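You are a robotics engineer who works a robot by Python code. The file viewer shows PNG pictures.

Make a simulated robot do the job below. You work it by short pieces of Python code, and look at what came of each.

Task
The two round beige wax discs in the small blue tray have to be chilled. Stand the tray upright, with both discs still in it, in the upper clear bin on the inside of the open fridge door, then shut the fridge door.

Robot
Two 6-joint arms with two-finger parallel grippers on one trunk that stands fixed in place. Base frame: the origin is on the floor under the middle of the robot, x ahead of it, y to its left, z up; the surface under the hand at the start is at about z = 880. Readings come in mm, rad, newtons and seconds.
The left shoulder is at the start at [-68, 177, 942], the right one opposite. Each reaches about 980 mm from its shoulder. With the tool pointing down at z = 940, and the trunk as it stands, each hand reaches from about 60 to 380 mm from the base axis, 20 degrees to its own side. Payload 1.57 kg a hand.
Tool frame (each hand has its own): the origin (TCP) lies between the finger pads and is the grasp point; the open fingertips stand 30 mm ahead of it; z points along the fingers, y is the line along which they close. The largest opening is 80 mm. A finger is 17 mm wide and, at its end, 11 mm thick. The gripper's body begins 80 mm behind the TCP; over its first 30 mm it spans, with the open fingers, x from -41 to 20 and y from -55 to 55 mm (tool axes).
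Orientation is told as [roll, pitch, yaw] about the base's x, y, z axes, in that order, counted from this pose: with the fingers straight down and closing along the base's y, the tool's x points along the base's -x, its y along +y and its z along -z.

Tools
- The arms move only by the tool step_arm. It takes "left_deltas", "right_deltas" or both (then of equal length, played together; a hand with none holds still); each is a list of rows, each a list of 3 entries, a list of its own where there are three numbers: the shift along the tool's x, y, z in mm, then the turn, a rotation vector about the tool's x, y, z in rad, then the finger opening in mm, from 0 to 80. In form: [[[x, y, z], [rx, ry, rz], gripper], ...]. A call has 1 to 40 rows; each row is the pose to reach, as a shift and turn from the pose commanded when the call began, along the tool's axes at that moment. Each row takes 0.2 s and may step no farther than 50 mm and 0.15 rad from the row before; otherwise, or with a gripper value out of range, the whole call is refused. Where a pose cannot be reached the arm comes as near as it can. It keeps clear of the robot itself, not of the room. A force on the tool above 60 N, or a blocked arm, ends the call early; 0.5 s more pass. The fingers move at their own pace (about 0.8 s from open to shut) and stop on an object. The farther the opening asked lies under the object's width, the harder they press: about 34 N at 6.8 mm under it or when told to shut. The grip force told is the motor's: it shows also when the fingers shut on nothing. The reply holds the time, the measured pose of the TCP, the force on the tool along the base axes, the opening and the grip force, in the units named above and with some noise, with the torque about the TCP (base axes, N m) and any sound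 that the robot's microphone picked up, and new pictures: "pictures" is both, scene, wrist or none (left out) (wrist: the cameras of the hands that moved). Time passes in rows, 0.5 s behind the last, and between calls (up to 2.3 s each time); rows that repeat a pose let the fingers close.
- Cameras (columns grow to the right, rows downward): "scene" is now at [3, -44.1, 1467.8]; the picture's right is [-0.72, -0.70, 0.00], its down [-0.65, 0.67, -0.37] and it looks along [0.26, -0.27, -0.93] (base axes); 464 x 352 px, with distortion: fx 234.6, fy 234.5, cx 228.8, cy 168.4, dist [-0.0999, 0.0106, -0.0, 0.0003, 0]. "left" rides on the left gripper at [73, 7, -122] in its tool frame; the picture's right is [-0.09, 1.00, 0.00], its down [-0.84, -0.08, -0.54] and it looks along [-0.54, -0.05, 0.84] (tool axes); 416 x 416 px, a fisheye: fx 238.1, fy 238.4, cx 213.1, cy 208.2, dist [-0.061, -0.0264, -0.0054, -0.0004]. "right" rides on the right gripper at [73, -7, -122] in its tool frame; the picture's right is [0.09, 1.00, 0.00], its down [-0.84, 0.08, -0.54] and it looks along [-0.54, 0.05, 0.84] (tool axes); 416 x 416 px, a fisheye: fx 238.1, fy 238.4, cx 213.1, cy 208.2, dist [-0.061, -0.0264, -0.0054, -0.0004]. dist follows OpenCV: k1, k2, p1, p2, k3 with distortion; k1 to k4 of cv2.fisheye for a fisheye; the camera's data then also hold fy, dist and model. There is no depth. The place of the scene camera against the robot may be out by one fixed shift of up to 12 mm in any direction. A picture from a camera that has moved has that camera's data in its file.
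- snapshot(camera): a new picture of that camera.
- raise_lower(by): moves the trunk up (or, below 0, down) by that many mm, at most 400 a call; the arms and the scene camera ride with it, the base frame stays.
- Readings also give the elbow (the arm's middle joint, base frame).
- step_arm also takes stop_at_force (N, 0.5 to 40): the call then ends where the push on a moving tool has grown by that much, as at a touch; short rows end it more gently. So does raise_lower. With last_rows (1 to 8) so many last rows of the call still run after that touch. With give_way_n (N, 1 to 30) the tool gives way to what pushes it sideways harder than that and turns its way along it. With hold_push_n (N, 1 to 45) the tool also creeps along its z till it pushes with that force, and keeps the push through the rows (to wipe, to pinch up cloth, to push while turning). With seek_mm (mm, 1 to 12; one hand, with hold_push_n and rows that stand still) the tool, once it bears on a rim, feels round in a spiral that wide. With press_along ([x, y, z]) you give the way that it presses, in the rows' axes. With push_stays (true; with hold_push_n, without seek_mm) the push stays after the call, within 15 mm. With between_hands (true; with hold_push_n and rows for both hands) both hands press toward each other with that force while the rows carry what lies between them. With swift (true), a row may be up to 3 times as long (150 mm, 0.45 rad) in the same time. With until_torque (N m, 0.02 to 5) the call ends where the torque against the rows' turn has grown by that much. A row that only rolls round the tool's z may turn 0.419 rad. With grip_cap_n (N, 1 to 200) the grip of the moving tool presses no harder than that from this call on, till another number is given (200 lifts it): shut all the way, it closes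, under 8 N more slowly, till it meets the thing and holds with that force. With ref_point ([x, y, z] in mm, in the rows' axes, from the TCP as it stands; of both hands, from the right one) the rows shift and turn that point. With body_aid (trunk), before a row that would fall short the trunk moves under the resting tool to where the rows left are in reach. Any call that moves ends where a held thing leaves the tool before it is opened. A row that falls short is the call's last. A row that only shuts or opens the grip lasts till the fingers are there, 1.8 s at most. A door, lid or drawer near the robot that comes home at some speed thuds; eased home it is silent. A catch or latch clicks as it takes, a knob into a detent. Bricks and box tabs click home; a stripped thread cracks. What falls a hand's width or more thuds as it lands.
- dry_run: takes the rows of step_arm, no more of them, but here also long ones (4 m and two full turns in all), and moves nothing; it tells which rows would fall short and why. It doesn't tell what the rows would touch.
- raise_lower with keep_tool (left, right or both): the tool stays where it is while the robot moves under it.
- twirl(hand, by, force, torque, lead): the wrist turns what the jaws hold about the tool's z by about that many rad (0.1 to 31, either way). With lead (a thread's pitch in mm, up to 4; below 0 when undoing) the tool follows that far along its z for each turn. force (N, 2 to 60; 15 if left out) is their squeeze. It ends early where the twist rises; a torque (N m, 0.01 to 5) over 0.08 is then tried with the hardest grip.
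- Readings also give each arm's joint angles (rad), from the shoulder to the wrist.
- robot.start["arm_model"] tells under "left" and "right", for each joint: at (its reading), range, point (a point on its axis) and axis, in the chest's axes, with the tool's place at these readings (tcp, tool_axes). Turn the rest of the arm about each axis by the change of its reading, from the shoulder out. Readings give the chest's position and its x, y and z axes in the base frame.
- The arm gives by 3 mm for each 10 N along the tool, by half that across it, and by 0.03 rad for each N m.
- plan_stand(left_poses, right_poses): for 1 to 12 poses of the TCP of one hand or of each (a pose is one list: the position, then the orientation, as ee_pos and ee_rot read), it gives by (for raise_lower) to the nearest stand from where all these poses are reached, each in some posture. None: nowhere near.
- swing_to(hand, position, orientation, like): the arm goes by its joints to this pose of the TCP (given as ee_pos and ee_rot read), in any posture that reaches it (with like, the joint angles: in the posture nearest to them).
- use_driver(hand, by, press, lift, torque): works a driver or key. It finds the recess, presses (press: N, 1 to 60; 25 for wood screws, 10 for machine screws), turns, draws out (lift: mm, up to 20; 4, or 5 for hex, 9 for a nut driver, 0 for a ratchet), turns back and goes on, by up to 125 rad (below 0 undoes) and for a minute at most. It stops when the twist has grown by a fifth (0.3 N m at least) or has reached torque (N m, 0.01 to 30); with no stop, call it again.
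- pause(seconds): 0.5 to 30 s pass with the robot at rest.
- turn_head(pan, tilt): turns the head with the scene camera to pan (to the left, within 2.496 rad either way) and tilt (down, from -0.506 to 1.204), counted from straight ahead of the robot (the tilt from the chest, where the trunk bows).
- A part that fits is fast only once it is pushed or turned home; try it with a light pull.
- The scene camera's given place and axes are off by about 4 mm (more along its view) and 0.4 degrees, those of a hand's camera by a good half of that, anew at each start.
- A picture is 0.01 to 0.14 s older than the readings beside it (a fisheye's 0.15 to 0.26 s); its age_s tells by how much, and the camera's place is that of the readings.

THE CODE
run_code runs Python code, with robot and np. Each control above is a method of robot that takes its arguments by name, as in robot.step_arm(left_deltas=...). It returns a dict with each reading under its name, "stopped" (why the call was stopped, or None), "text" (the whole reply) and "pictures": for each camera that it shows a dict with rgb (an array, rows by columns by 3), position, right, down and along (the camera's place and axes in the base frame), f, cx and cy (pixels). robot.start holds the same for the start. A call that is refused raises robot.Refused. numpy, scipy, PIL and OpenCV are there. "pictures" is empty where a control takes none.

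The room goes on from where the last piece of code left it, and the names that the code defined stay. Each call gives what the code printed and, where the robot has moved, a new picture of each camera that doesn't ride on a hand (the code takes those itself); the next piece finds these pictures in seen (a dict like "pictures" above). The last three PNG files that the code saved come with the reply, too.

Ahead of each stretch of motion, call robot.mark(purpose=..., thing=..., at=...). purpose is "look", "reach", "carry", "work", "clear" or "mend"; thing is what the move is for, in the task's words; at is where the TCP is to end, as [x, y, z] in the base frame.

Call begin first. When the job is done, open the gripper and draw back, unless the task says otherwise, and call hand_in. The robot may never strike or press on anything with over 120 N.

Request:
begin()

```text
The code runs in /workdir/runs/start0.
clock: 0.0
left_ee_pos: [408.6, -65.5, 1190.4]
left_ee_rot: [-0.001, 0.0, -0.004]
left_wrist_force: [-0.1, 0.6, -0.3]
left_wrist_torque: [-0.01, 0.0, -0.02]
left_gripper_width: 79.8
left_finger_force: 0.1
left_joint angles: [-0.555, 0.422, 0.0, 0.756, -0.093, 1.424, 0.56]
left_elbow: [101.4, 99.7, 1228.3]
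right_ee_pos: [389.4, -420.1, 1172.7]
right_ee_rot: [0.0, 0.0, 0.0]
right_wrist_force: [0.2, -0.3, 0.3]
right_wrist_torque: [0.03, 0.02, -0.05]
right_gripper_width: 80.0
right_finger_force: 0.0
right_joint angles: [0.576, 0.283, 0.0, 0.909, 0.094, 1.426, -0.583]
right_elbow: [63.3, -228.0, 1255.8]
trunk travel left (down, up): [-226.0, 102.0]
chest position: [-97.0, 0.0, 947.7]
chest axes: [[0.9851, -0.0004, -0.172], [0.0004, 1.0, 0.0], [0.172, -0.0001, 0.9851]]
head pan, tilt: [-0.801, 1.192]
at 0 s; pictures: scene
```

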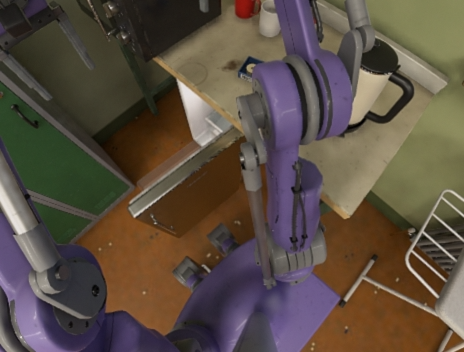

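```python
from PIL import Image
import cv2, json
print(robot.start.keys())
print(robot.start['text'])
print(robot.start['arm_model'])
def save(p,name,scale=2):
    im=Image.fromarray(p['rgb']); im=im.resize((im.width*scale,im.height*scale),Image.LANCZOS); im.save(name)
P={}
for c in ['scene','left','right']:
    r=robot.snapshot(camera=c)
    p=r['pictures'][c]; P[c]=p
    print(c,{k:v for k,v in p.items() if k!='rgb'})
    save(p,c+'.png')
```

```text
dict_keys(['stopped', 'text', 'clock', 'left_ee_pos', 'left_ee_rot', 'left_wrist_force', 'left_wrist_torque', 'left_gripper_width', 'left_finger_force', 'left_joint angles', 'left_elbow', 'right_ee_pos', 'right_ee_rot', 'right_wrist_force', 'right_wrist_torque', 'right_gripper_width', 'right_finger_force', 'right_joint angles', 'right_elbow', 'trunk travel left (down, up)', 'chest position', 'chest axes', 'head pan, tilt', 'pictures', 'arm_model'])
clock: 0.0
left_ee_pos: [408.6, -65.5, 1190.4]
left_ee_rot: [-0.001, 0.0, -0.004]
left_wrist_force: [-0.1, 0.6, -0.3]
left_wrist_torque: [-0.01, 0.0, -0.02]
left_gripper_width: 79.8
left_finger_force: 0.1
left_joint angles: [-0.555, 0.422, 0.0, 0.756, -0.093, 1.424, 0.56]
left_elbow: [101.4, 99.7, 1228.3]
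right_ee_pos: [389.4, -420.1, 1172.7]
right_ee_rot: [0.0, 0.0, 0.0]
right_wrist_force: [0.2, -0.3, 0.3]
right_wrist_torque: [0.03, 0.02, -0.05]
right_gripper_width: 80.0
right_finger_force: 0.0
right_joint angles: [0.576, 0.283, 0.0, 0.909, 0.094, 1.426, -0.583]
right_elbow: [63.3, -228.0, 1255.8]
trunk travel left (down, up): [-226.0, 102.0]
chest position: [-97.0, 0.0, 947.7]
chest axes: [[0.9851, -0.0004, -0.172], [0.0004, 1.0, 0.0], [0.172, -0.0001, 0.9851]]
head pan, tilt: [-0.801, 1.192]
{'left': {'at': [-0.55414, 0.42254, 0.0, 0.7559, -0.09163, 1.42401, 0.56043], 'range': [[-2.25147, 2.25147], [-0.90757, 1.46608], [0.0, 0.0], [0.48869, 2.9147], [-2.86234, 2.86234], [-2.00713, 2.00713], [-3.00197, 3.00197]], 'point': [[30.0, 176.6, -161.9], [30.0, 176.6, 0.0], [65.9, 154.3, 93.9], [149.7, 102.5, 313.0], [334.4, -11.8, 543.6], [419.5, -64.5, 543.6], [430.7, -64.5, 479.5]], 'axis': [[0.0, 0.0, 1.0], [0.0, 0.0, 0.0], [0.0, 0.0, 0.0], [0.0, 0.0, 0.0], [-0.8503, 0.5262, 0.0], [0.524, 0.8468, 0.0916], [-0.172, -0.0001, 0.9851]], 'slides': [False, False, False, False, False, False, False], 'tcp': [457.3, -64.5, 326.8], 'tool_axes': [[-0.9851, 0.0005, -0.172], [0.0005, 1.0, 0.0002], [0.172, 0.0001, -0.9851]]}, 'right': {'at': [0.57648, 0.28274, 0.0, 0.90932, 0.09495, 1.42593, -0.58294], 'range': [[-2.25147, 2.25147], [-0.90757, 1.46608], [0.0, 0.0], [0.48869, 2.9147], [-2.86234, 2.86234], [-2.00713, 2.00713], [-3.00197, 3.00197]], 'point': [[30.0, -176.6, -161.9], [30.0, -176.6, 0.0], [54.1, -192.2, 98.9], [110.3, -228.8, 329.6], [319.9, -365.0, 524.2], [403.7, -419.5, 524.2], [414.9, -419.5, 460.1]], 'axis': [[0.0, 0.0, -1.0], [0.0, 0.0, 0.0], [0.0, 0.0, 0.0], [0.0, 0.0, 0.0], [0.8384, -0.545, 0.0], [0.5426, 0.8346, 0.0949], [0.1722, 0.0, -0.9851]], 'slides': [False, False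, False, False, False, False, False], 'tcp': [441.6, -419.5, 307.5], 'tool_axes': [[-0.9851, 0.0004, -0.1722], [0.0004, 1.0, 0.0], [0.1722, 0.0, -0.9851]]}}
scene {'position': array([   3. ,  -44.1, 1467.8]), 'right': array([-0.7187, -0.6953,  0.    ]), 'down': array([-0.6458,  0.6675, -0.3705]), 'along': array([ 0.2576, -0.2663, -0.9288]), 'f': 234.6, 'cx': 228.8, 'cy': 168.4, 'fy': 234.5, 'dist': array([-0.0999,  0.0106, -0.    ,  0.0003,  0.    ]), 'model': 'radial', 'age_s': 0.022}
left {'position': array([ 335.8,  -58.6, 1311.5]), 'right': array([9.410e-02, 9.956e-01, 4.000e-04]), 'down': array([ 0.8368, -0.0793,  0.5417]), 'along': array([ 0.5393, -0.0507, -0.8406]), 'f': 238.1, 'cx': 213.1, 'cy': 208.2, 'fy': 238.4, 'dist': array([-0.061 , -0.0264, -0.0054, -0.0004]), 'model': 'fisheye', 'age_s': 0.23}
right {'position': array([ 316.9, -425.9, 1295.5]), 'right': array([-9.300e-02,  9.956e-01,  2.000e-04]), 'down': array([0.8363, 0.0779, 0.5426]), 'along': array([ 0.5403,  0.0507, -0.8399]), 'f': 238.1, 'cx': 213.1, 'cy': 208.2, 'fy': 238.4, 'dist': array([-0.061 , -0.0264, -0.0054, -0.0004]), 'model': 'fisheye', 'age_s': 0.18}
at 0 s; pictures: scene.png, left.png, right.png
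```

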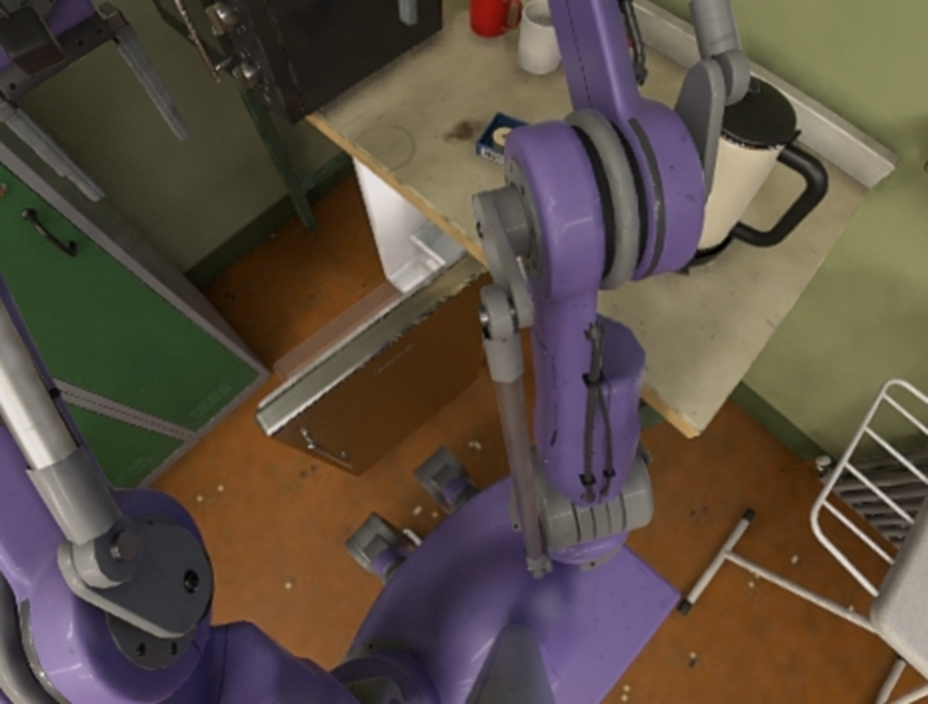

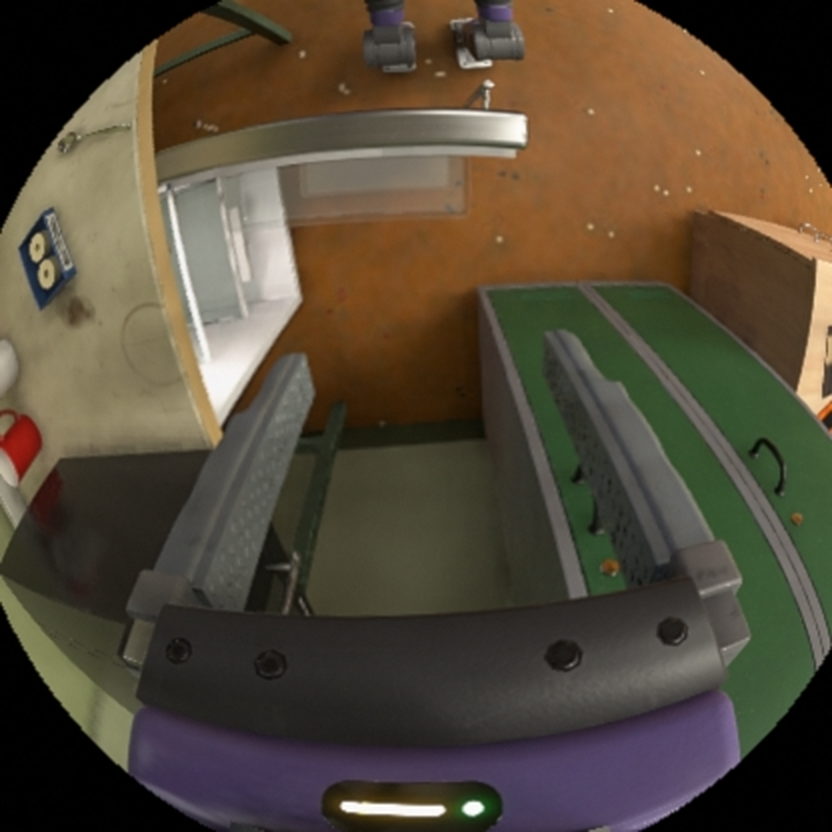

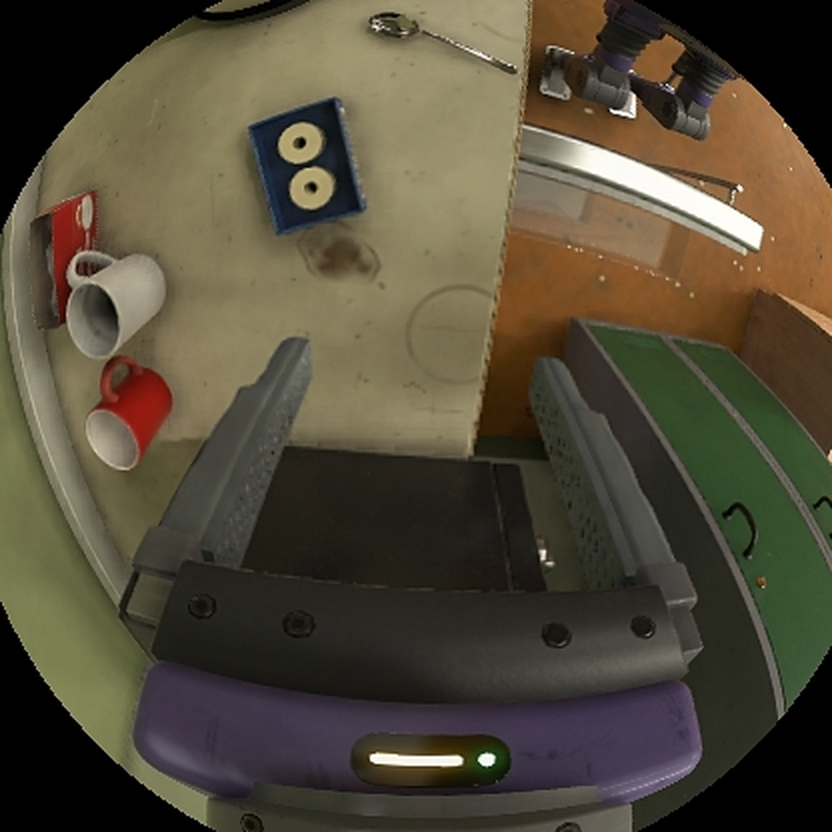

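```python
from scipy.spatial.transform import Rotation as Rot
def Kof(p): return np.array([[p['f'],0,p['cx']],[0,p['fy'],p['cy']],[0,0,1.]])
def Rof(p): return np.stack([p['right'],p['down'],p['along']],1)
def ray(p,uv):
    uv=np.array(uv,float).reshape(-1,1,2)
    if p['model']=='fisheye': n=cv2.fisheye.undistortPoints(uv,Kof(p),np.array(p['dist'],float))
    else: n=cv2.undistortPointsIter(uv,Kof(p),np.array(p['dist'],float),None,None,(3,100,1e-9))
    n=n.reshape(-1,2)[0]
    d=Rof(p)@np.array([n[0],n[1],1]); return np.array(p['position'],float),d/np.linalg.norm(d)
def onz(p,uv,z):
    o,d=ray(p,uv); return o+d*(z-o[2])/d[2]
def proj(p,X):
    X=np.array(X,float).reshape(-1,3); c=(X-p['position'])@Rof(p)
    if p['model']=='fisheye': u,_=cv2.fisheye.projectPoints(c.reshape(-1,1,3),np.zeros(3),np.zeros(3),Kof(p),np.array(p['dist'],float))
    else: u,_=cv2.projectPoints(c,np.zeros(3),np.zeros(3),Kof(p),np.array(p['dist'],float))
    return u.reshape(-1,2)
def tri(*obs):
    A=np.zeros((3,3));b=np.zeros(3);rs=[]
    for p,uv in obs:
        o,d=ray(p,uv);M=np.eye(3)-np.outer(d,d);A+=M;b+=M@o;rs.append((o,M))
    X=np.linalg.solve(A,b); return X.round(1),[round(float(np.linalg.norm(M@(X-o))),1) for o,M in rs]
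from PIL import ImageDraw
def crop(p,box,name,s=6,step=10,gain=1.0,pts=None):
    a=p['rgb']
    if gain!=1: a=(255*(a/255.)**(1/gain)).astype(np.uint8)
    im=Image.fromarray(a).crop(box); im=im.resize((im.width*s,im.height*s),Image.BICUBIC)
    d=ImageDraw.Draw(im)
    for x in range((box[0]//step+1)*step,box[2],step):
        X=(x-box[0]+.5)*s; d.line([(X,0),(X,8)],fill='yellow'); d.text((X-8,10),str(x),fill='yellow')
    for y in range((box[1]//step+1)*step,box[3],step):
        Y=(y-box[1]+.5)*s; d.line([(0,Y),(8,Y)],fill='yellow'); d.text((10,Y-5),str(y),fill='yellow')
    if pts is not None:
        for u,v in pts:
            X=(u-box[0]+.5)*s;Y=(v-box[1]+.5)*s; d.ellipse([X-2,Y-2,X+2,Y+2],outline='red')
    im.save(name)
crop(P['left'],(60,30,280,170),'a.png',5)
crop(P['right'],(240,40,400,170),'b.png',7)
crop(P['scene'],(115,50,285,250),'c.png',6)
```

```text
at 0 s; pictures: a.png, b.png, c.png
```

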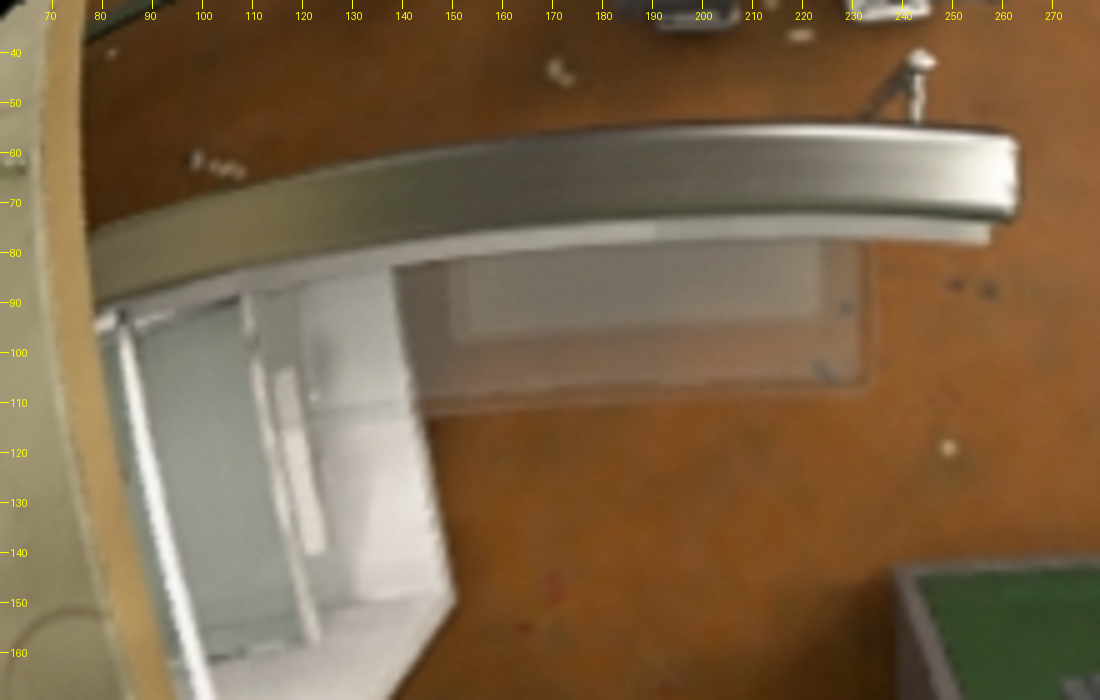

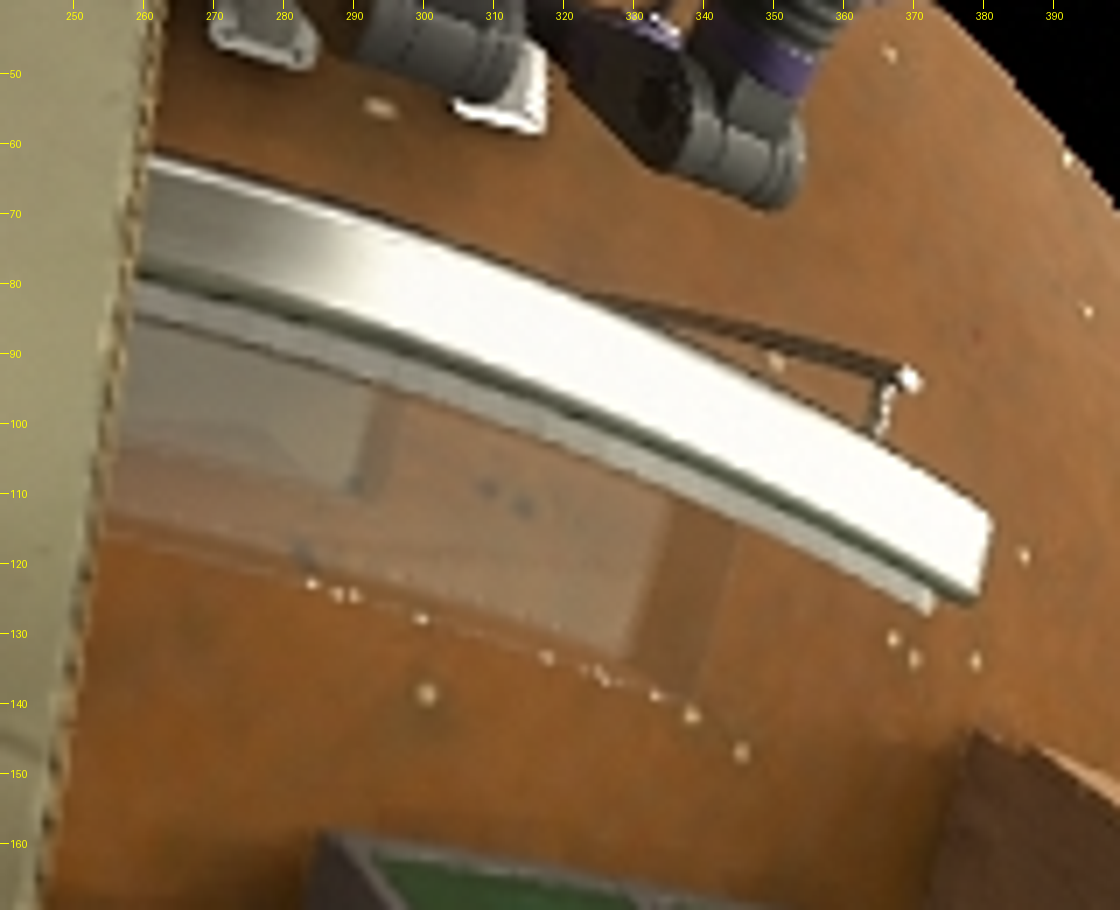

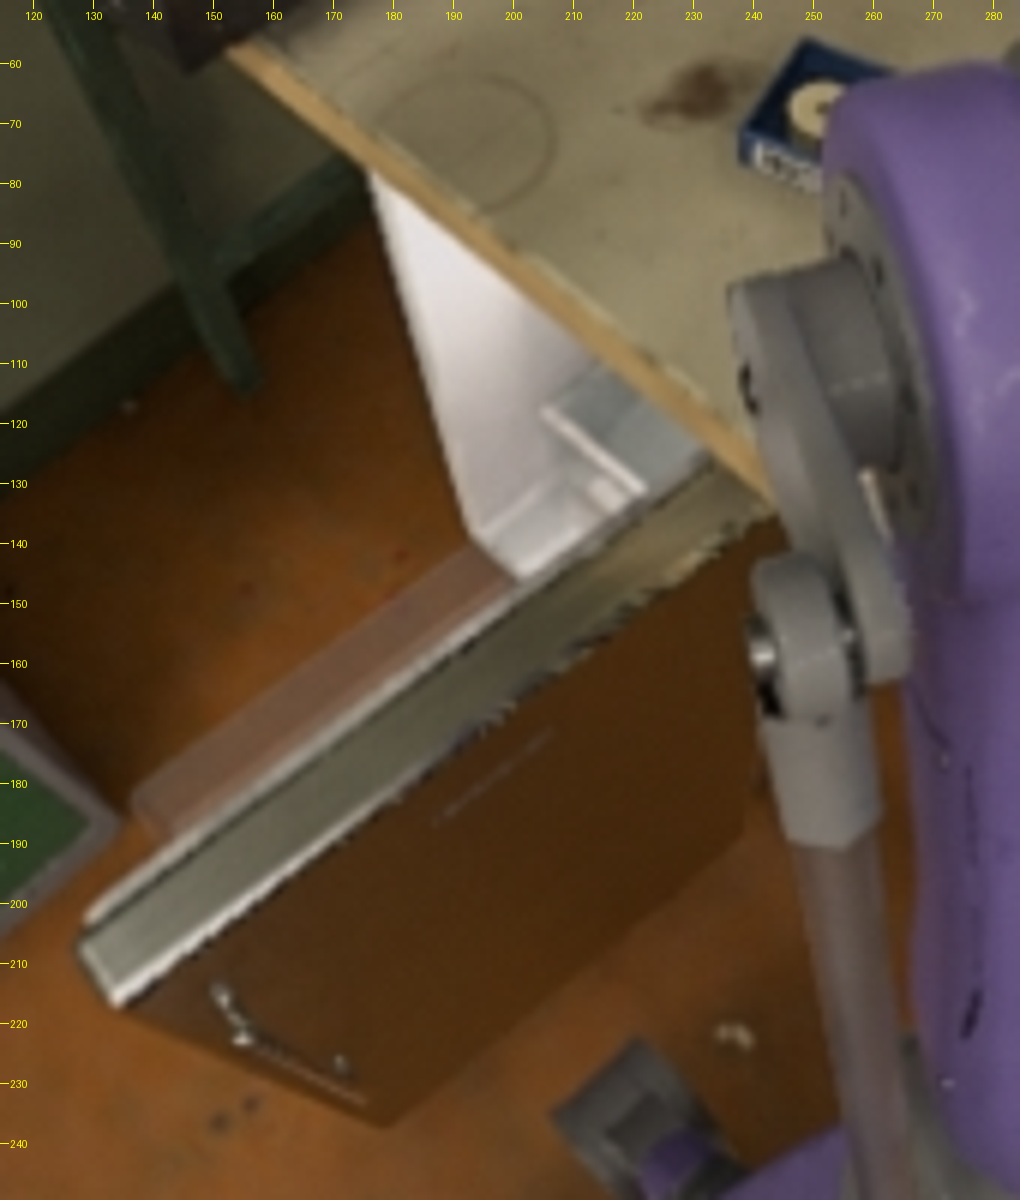

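```python
L,R,S=P['left'],P['right'],P['scene']
print('door outer top free',tri((L,(262.5,56.5)),(R,(381,113)),(S,(133.5,217.5))))
print('door inner top free',tri((L,(262.5,73.5)),(R,(379,125.5)),(S,(127,207))))
print('liner top',tri((L,(257.5,78)),(R,(372.5,127.5)),(S,(128.5,202))))
print('bin outer top corner',tri((L,(234.5,108)),(R,(338.5,140)),(S,(136,182))))
print('bin outer bottom corner',tri((L,(231,105.5)),(R,(329,134))))
print('lower bin outer',tri((L,(223.5,92.5)),(R,(290,109.5))),tri((L,(225,94)),(R,(293.5,111.5))))
print('handle top',tri((L,(243.5,41.5)),(R,(369.3,93.5)),(S,(154.5,222.5))))
print('fridge corner bottom',tri((L,(150.5,150)),(S,(193,139))))
print('cabinet corner',tri((L,(238.5,142.5)),(R,(285,158)),(S,(135,187))))
print('floor crumb',tri((L,(249.2,119)),(R,(300.4,138.6))))
crop(R,(110,35,200,130),'a.png',10)
crop(L,(0,90,70,170),'b.png',10)
crop(L,(95,65,250,130),'c.png',8,gain=1.2)
```

```text
door outer top free (array([297.3,  66.5, 744.9]), [7.5, 3.8, 9.0])
door inner top free (array([340. ,  62.2, 747.2]), [5.7, 1.6, 6.6])
liner top (array([354.9,  50.7, 731.9]), [6.7, 3.6, 7.6])
bin outer top corner (array([446.1,  -3.6, 629.9]), [6.0, 3.0, 7.4])
bin outer bottom corner (array([444.3, -12.7, 565.9]), [2.3, 2.3])
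lower bin outer (array([438.2, -16.1, 109.4]), [3.3, 3.3]) (array([441.5, -11.1, 153.6]), [2.0, 2.0])
handle top (array([250.6,  31.7, 710.4]), [8.6, 3.7, 9.8])
fridge corner bottom (array([ 701.8, -429.7,   99.8]), [7.4, 7.4])
cabinet corner (array([753.9,  53.6,   1.8]), [9.7, 5.9, 13.4])
floor crumb (array([610.7, 117.5,   5.6]), [4.2, 4.2])
at 0 s; pictures: a.png, b.png, c.png
```

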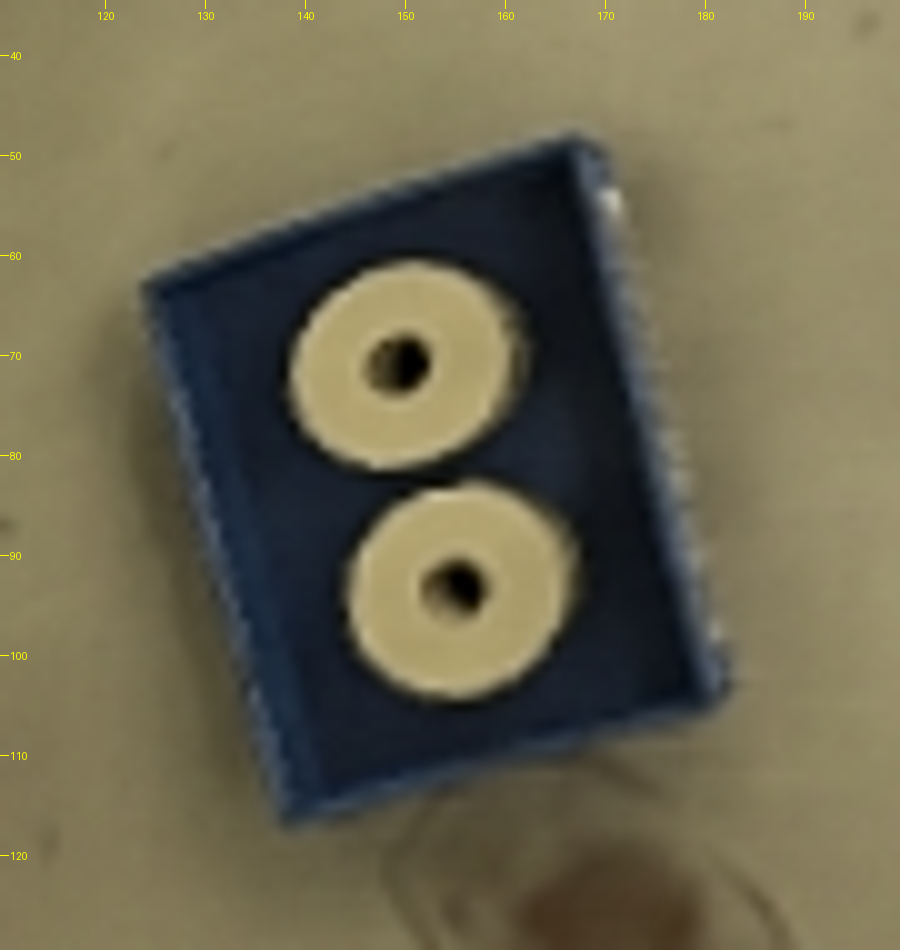

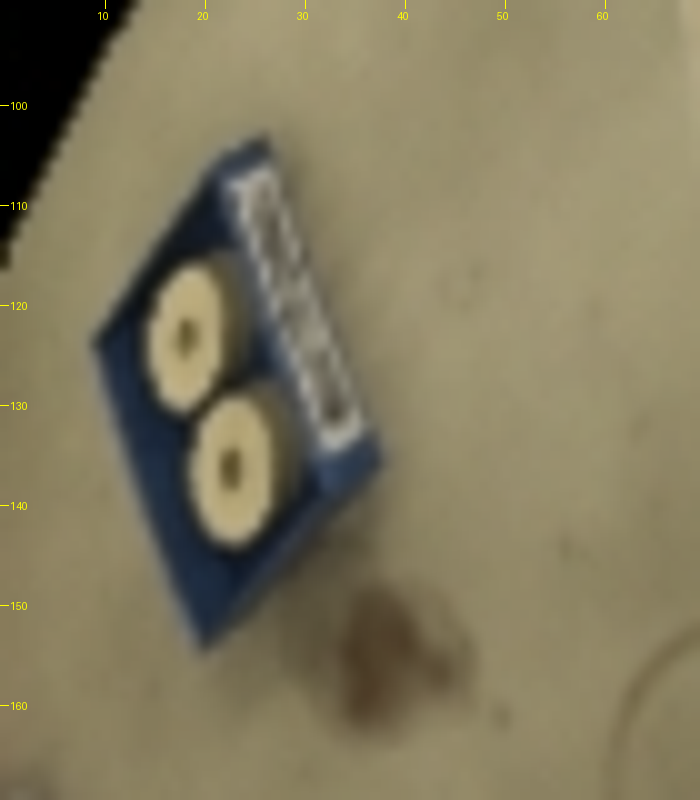

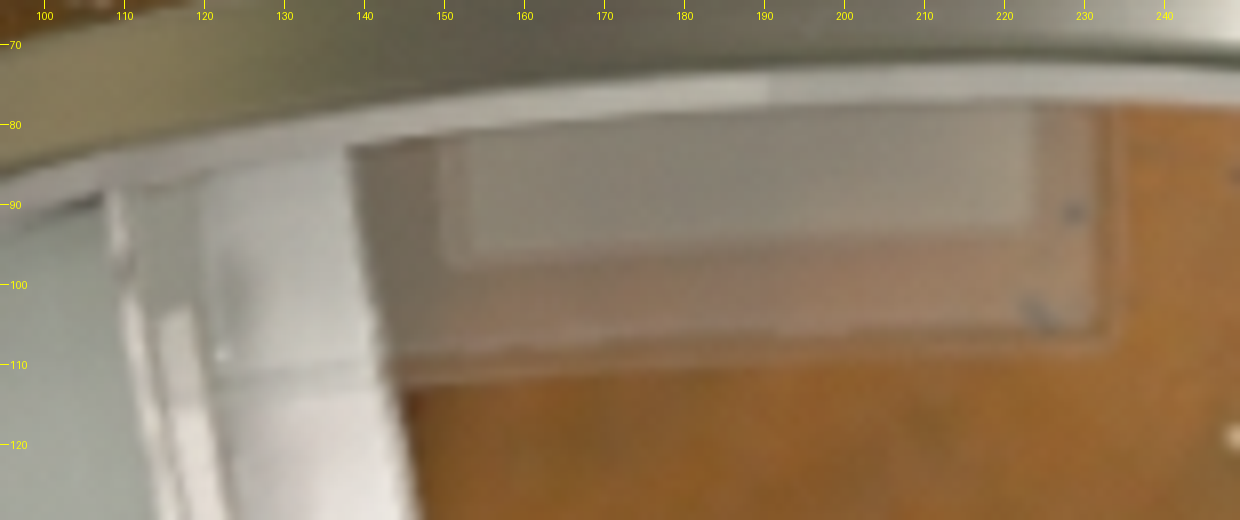

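```python
for n,a,b in [('nearR',(123.3,62.5),(8.5,123.5)),('nearL',(167.5,47.3),(21,106)),('farL',(181,105.3),(32.5,140)),('farR',(137.5,117.5),(20,155.5)),('disc1',(149.3,70.8),(18.2,123.3)),('disc2',(154.9,93.4),(22.7,136.4)),('farLbottom',(183,103),(38,136)),('nearLbottom',(170,49),(26,102.5)),('stain',(171,126),(37.5,155.5))]:
    print(n,tri((R,a),(L,b)),onz(R,a,905).round(1), onz(R,a,880).round(1))
print('farL scene',tri((R,(181,105.3)),(S,(237.5,71))),tri((R,(137.5,117.5)),(S,(249,55.5))))
print('door top outer');
for uv in [(80,75),(120,63.5),(160,57),(200,54.5),(240,54.5),(262,56.5)]: print(onz(L,uv,745).round(1))
print('door top inner');
for uv in [(80,92),(120,81.5),(160,75.5),(200,73),(240,72.5),(262,74)]: print(onz(L,uv,745).round(1))
print('liner');
for uv in [(140,82.5),(160,80),(200,77.5),(240,77.3),(257,78)]: print(onz(L,uv,732).round(1))
print('bin top');
for uv in [(111,116),(146,113),(180,110.5),(210,109),(234.5,108),(235.5,78)]: print(onz(L,uv,630).round(1))
print('bin bottom');
for uv in [(120.5,110),(119.5,88),(146,108),(180,106.5),(210,105.5),(231,105.5),(231,78)]: print(onz(L,uv,566).round(1))
print('counter edge')
for uv in [(263,10),(259,70),(250,140),(236,226)]: print(onz(R,uv,880).round(1))
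for uv in [(68,40),(68,80),(76,140),(105,220)]: print(onz(L,uv,880).round(1))
```

```text
nearR (array([ 290. , -574.6,  916.6]), [3.5, 3.5]) [ 292.8 -579.3  905. ] [ 291.2 -589.1  880. ]
nearL (array([ 268.3, -501.6,  915.1]), [2.3, 2.3]) [ 269.4 -503.7  905. ] [ 266.3 -508.6  880. ]
farL (array([ 370.7, -471.7,  915.7]), [1.6, 1.6]) [ 373.9 -473.2  905. ] [ 377.5 -476.2  880. ]
farR (array([ 393.6, -545.3,  912.6]), [1.6, 1.6]) [ 396.8 -547.9  905. ] [ 401.9 -555.7  880. ]
disc1 (array([ 309.5, -529.2,  909.6]), [3.1, 3.1]) [ 312.5 -530.7  905. ] [ 312.3 -537.4  880. ]
disc2 (array([ 350.5, -517. ,  909.8]), [2.8, 2.8]) [ 353.7 -518.4  905. ] [ 356.1 -524.3  880. ]
farLbottom (array([ 369.7, -471.5,  891.6]), [1.8, 1.8]) [ 369.7 -470.1  905. ] [ 373.1 -472.9  880. ]
nearLbottom (array([ 267.2, -501.3,  892.6]), [4.1, 4.1]) [ 272.8 -499.2  905. ] [ 270.  -503.9  880. ]
stain (array([ 414.5, -490.1,  892.4]), [0.4, 0.4]) [ 411.1 -488.1  905. ] [ 417.1 -492.   880. ]
farL scene (array([ 377.1, -473.6,  892.1]), [1.7, 1.7]) (array([ 399.7, -552.4,  890.8]), [0.0, 0.0])
door top outer
[ 249.3 -403.8  745. ]
[ 259.3 -279.8  745. ]
[ 269.3 -176.8  745. ]
[279.3 -83.3 745. ]
[286.3   8.5 745. ]
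[291.7  60.3 745. ]
door top inner
[ 300.8 -410.3  745. ]
[ 309.6 -285.6  745. ]
[ 318.8 -182.1  745. ]
[327.8 -88.  745. ]
[333.8   4.3 745. ]
[338.5  56.3 745. ]
liner
[ 325.9 -237.6  732. ]
[ 330.4 -186.3  732. ]
[339.4 -89.8 732. ]
[346.4   4.7 732. ]
[349.2  45.8 732. ]
bin top
[ 408.2 -380.4  630. ]
[ 423.4 -264.8  630. ]
[ 432.7 -162.9  630. ]
[438.5 -76.9 630. ]
[441.1  -7.1 630. ]
[349.9   3.  630. ]
bin bottom
[ 402.3 -371.3  566. ]
[ 324.1 -362.3  566. ]
[ 414.7 -281.4  566. ]
[ 428.5 -171.   566. ]
[436.6 -77.5 566. ]
[442.  -12.5 566. ]
[350.5  -5.  566. ]
counter edge
[ 162.8 -351.9  880. ]
[ 296.9 -348.8  880. ]
[ 431.1 -347.7  880. ]
[ 625.8 -346.4  880. ]
[ 154.5 -355.3  880. ]
[ 268.5 -355.5  880. ]
[ 411.9 -361.   880. ]
[ 621.8 -350.8  880. ]
at 0 s; pictures: none, as the robot has not moved
```

```python
R0=np.diag([-1.,1,-1])
def Rm(rpy): return Rot.from_euler('xyz',rpy).as_matrix()@R0
def rpy_of(M): return Rot.from_matrix(M@R0.T).as_euler('xyz')
state=dict(robot.start)
def upd(r):
    for k,v in r.items():
        if k not in('pictures',): state[k]=v
    return r
def cur(h): return np.array(state[h+'_ee_pos'],float),Rm(state[h+'_ee_rot'])
def torows(p0,M0,poses):
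    return [[(M0.T@(np.array(p)-p0)).tolist(),Rot.from_matrix(M0.T@M).as_rotvec().tolist(),float(g)] for p,M,g in poses]
def seg(p0,M0,g0,p1,M1,g1,v=35,w=0.12,n=None,ease=True):
    p0=np.array(p0,float);p1=np.array(p1,float)
    rv=Rot.from_matrix(M0.T@M1).as_rotvec()
    k=1.3 if ease else 1
    if n is None: n=int(np.ceil(max(k*np.linalg.norm(p1-p0)/v,k*np.linalg.norm(rv)/w,1)))
    out=[]
    for i in range(1,n+1):
        t=i/n; s=(0.4*t+0.6*(3*t*t-2*t**3)) if ease else t
        out.append((p0+(p1-p0)*s,M0@Rot.from_rotvec(rv*s).as_matrix(),g0+(g1-g0)*t))
    return out
grasp=[388,-530,925,0,0,1.855]; place=[412,-90,605,0,0,3.05]
for poses in ([grasp],[place],[grasp,place],[[412,-90,820,0,0,3.05],place],[[412,-90,960,0,0,3.05]]):
    print(robot.plan_stand(right_poses=poses)['text'])
p0,M0=cur('right')
r=robot.dry_run(right_deltas=torows(p0,M0,[([388,-530,1020],Rm([0,0,1.855]),14),(grasp[:3],Rm(grasp[3:]),14),([388,-530,980],Rm([0,0,1.855]),14),([412,-90,960],Rm([0,0,3.05]),14),([412,-90,820],Rm([0,0,3.05]),14),([412,-90,700],Rm([0,0,3.05]),14),(place[:3],Rm(place[3:]),14)]))
print(r['text'])
```

```text
by: 0.0
by: 0.0
by: 0.0
by: 0.0
by: 100.0
right hand would fall short: row 4, 5, 6, 7 (row 4: the arm would meet the other arm; short by 71.0 mm and 0.192 rad; another posture of the arm reaches the last pose; with body_aid the robot looks for a place from which the rows are in reach)
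at 0 s; pictures: scene
```

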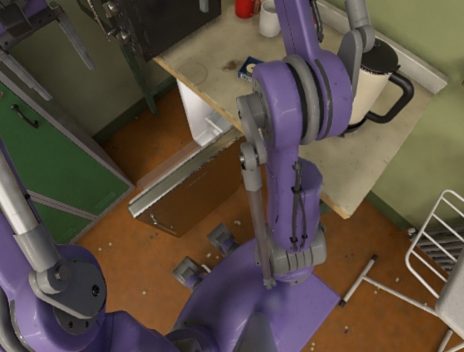

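```python
cmd={h:(cur(h)[0],cur(h)[1],80.) for h in('left','right')}
def show(r):
    for k in ['stopped','clock']+[h+'_'+x for h in('right','left') for x in('ee_pos','ee_rot','wrist_force','wrist_torque','gripper_width','finger_force','joint angles')]+['chest position']:
        if k in r: print(k,r[k])
def run(right=None,left=None,dry=False,**kw):
    a={}
    if right: a['right_deltas']=torows(cmd['right'][0],cmd['right'][1],right)
    if left: a['left_deltas']=torows(cmd['left'][0],cmd['left'][1],left)
    if dry:
        t=robot.dry_run(**a)['text']; print(t); return t
    r=upd(robot.step_arm(**a,**kw))
    for h,ps in(('right',right),('left',left)):
        if ps:
            if r['stopped']: cmd[h]=(cur(h)[0],cur(h)[1],ps[-1][2])
            else: cmd[h]=(np.array(ps[-1][0],float),ps[-1][1],ps[-1][2])
    print(r['text']); return r
rp=seg(*cmd['right'],[388,-530,1010],Rm([0,0,1.855]),14,n=18)
lp=seg(*cmd['left'],[500,170,930],Rm([-0.4,0,0]),80,n=18)
t=run(rp,lp,dry=True)
```

```text
every row is in reach
at 0 s; pictures: scene
```

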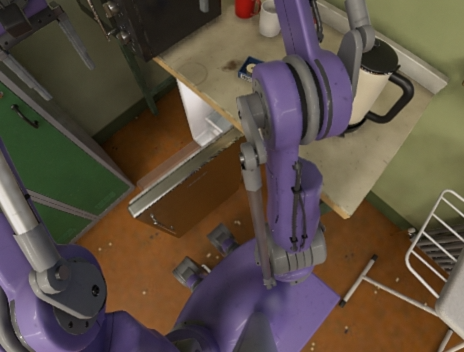

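```python
robot.mark(purpose="reach",thing="small blue tray",at=[388,-530,927])
r=run(rp,lp,pictures='both')
L1,R1,S1=r['pictures']['left'],r['pictures']['right'],r['pictures']['scene']
L1=robot.snapshot(camera='left')['pictures']['left'];R1=robot.snapshot(camera='right')['pictures']['right']
save(L1,'left.png');save(R1,'right.png');save(S1,'scene.png')
```

```text
clock: 4.1
left_ee_pos: [498.7, 171.1, 930.7]
left_ee_rot: [-0.401, 0.0, 0.004]
left_wrist_force: [1.3, -0.5, 0.4]
left_wrist_torque: [0.02, -0.03, -0.03]
left_gripper_width: 79.8
left_finger_force: 0.1
left_joint angles: [0.154, 0.349, 0.0, 1.688, 0.424, 1.473, -0.206]
left_elbow: [102.6, 195.9, 1238.7]
right_ee_pos: [388.9, -530.0, 1009.1]
right_ee_rot: [0.001, -0.004, 1.849]
right_wrist_force: [1.1, 0.4, -0.2]
right_wrist_torque: [0.0, 0.0, 0.04]
right_gripper_width: 13.9
right_finger_force: 0.0
right_joint angles: [0.724, 0.358, 0.0, 1.438, 0.117, 1.445, -2.581]
right_elbow: [76.7, -256.7, 1242.2]
left joints allow a turn about the tool's z of: [2.793, -3.142]
right joints allow a turn about the tool's z of: [5.585, -0.349]
trunk travel left (down, up): [-226.0, 102.0]
chest position: [-97.0, 0.0, 947.7]
chest axes: [[0.9851, 0.0, -0.1719], [0.0, 1.0, 0.0], [0.1719, 0.0, 0.9851]]
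head pan, tilt: [-0.801, 1.192]
at 4 s; pictures: scene, left.png, right.png, scene.png
```

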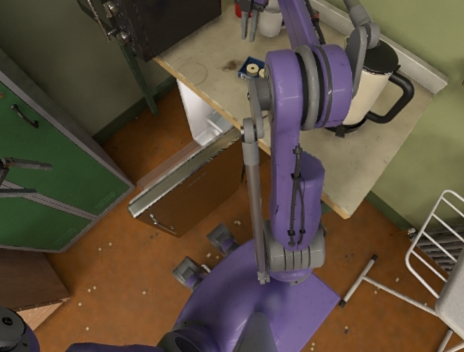

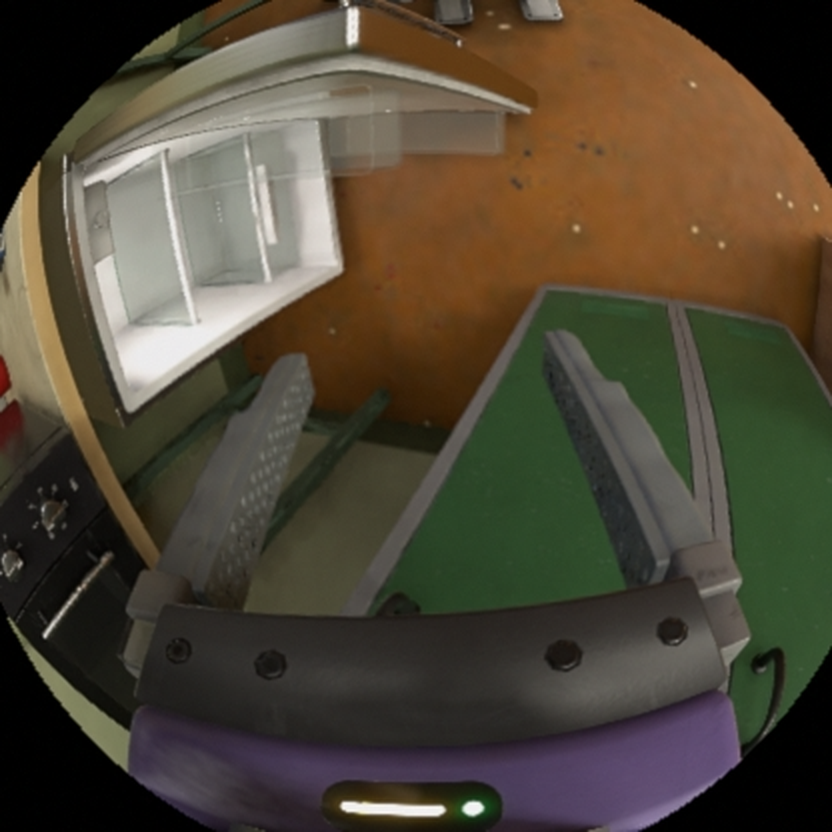

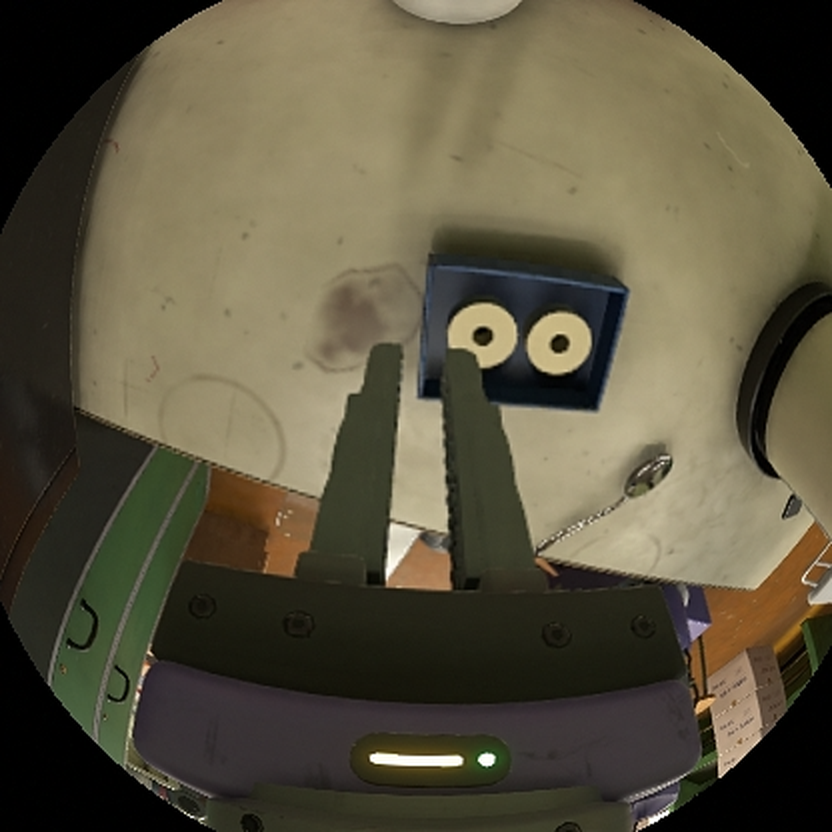

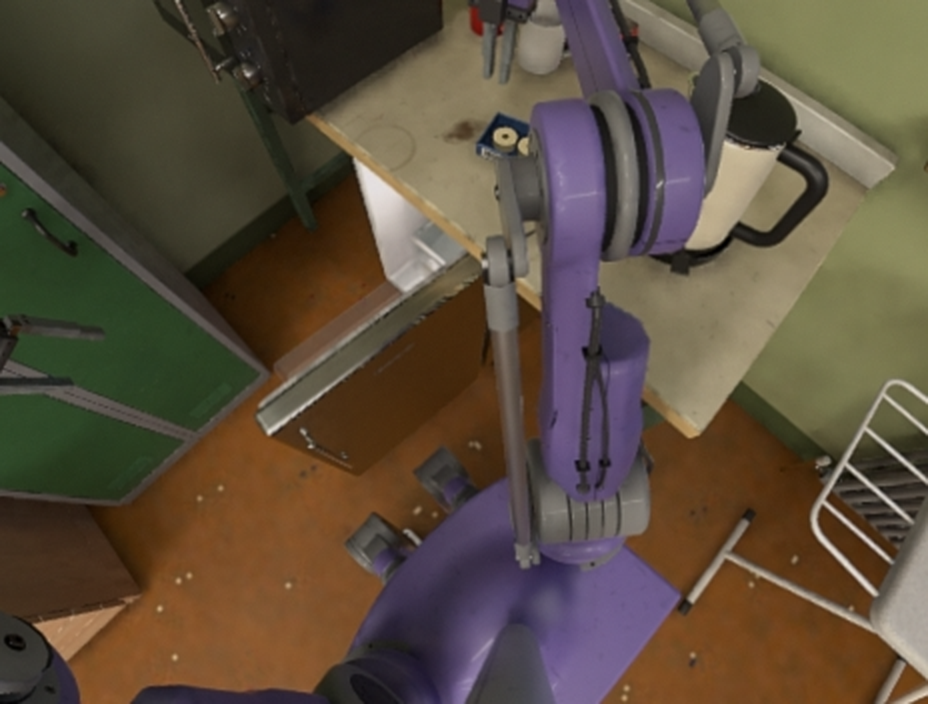

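```python
crop(R1,(175,115,325,220),'a.png',8,gain=1.4)
crop(L1,(130,0,280,100),'b.png',8)
crop(L1,(20,30,190,220),'c.png',6)
print(R1['position'],L1['position'])
```

```text
[ 415.  -597.5 1131.8] [ 425.9  224.5 1039.2]
at 4 s; pictures: a.png, b.png, c.png
```

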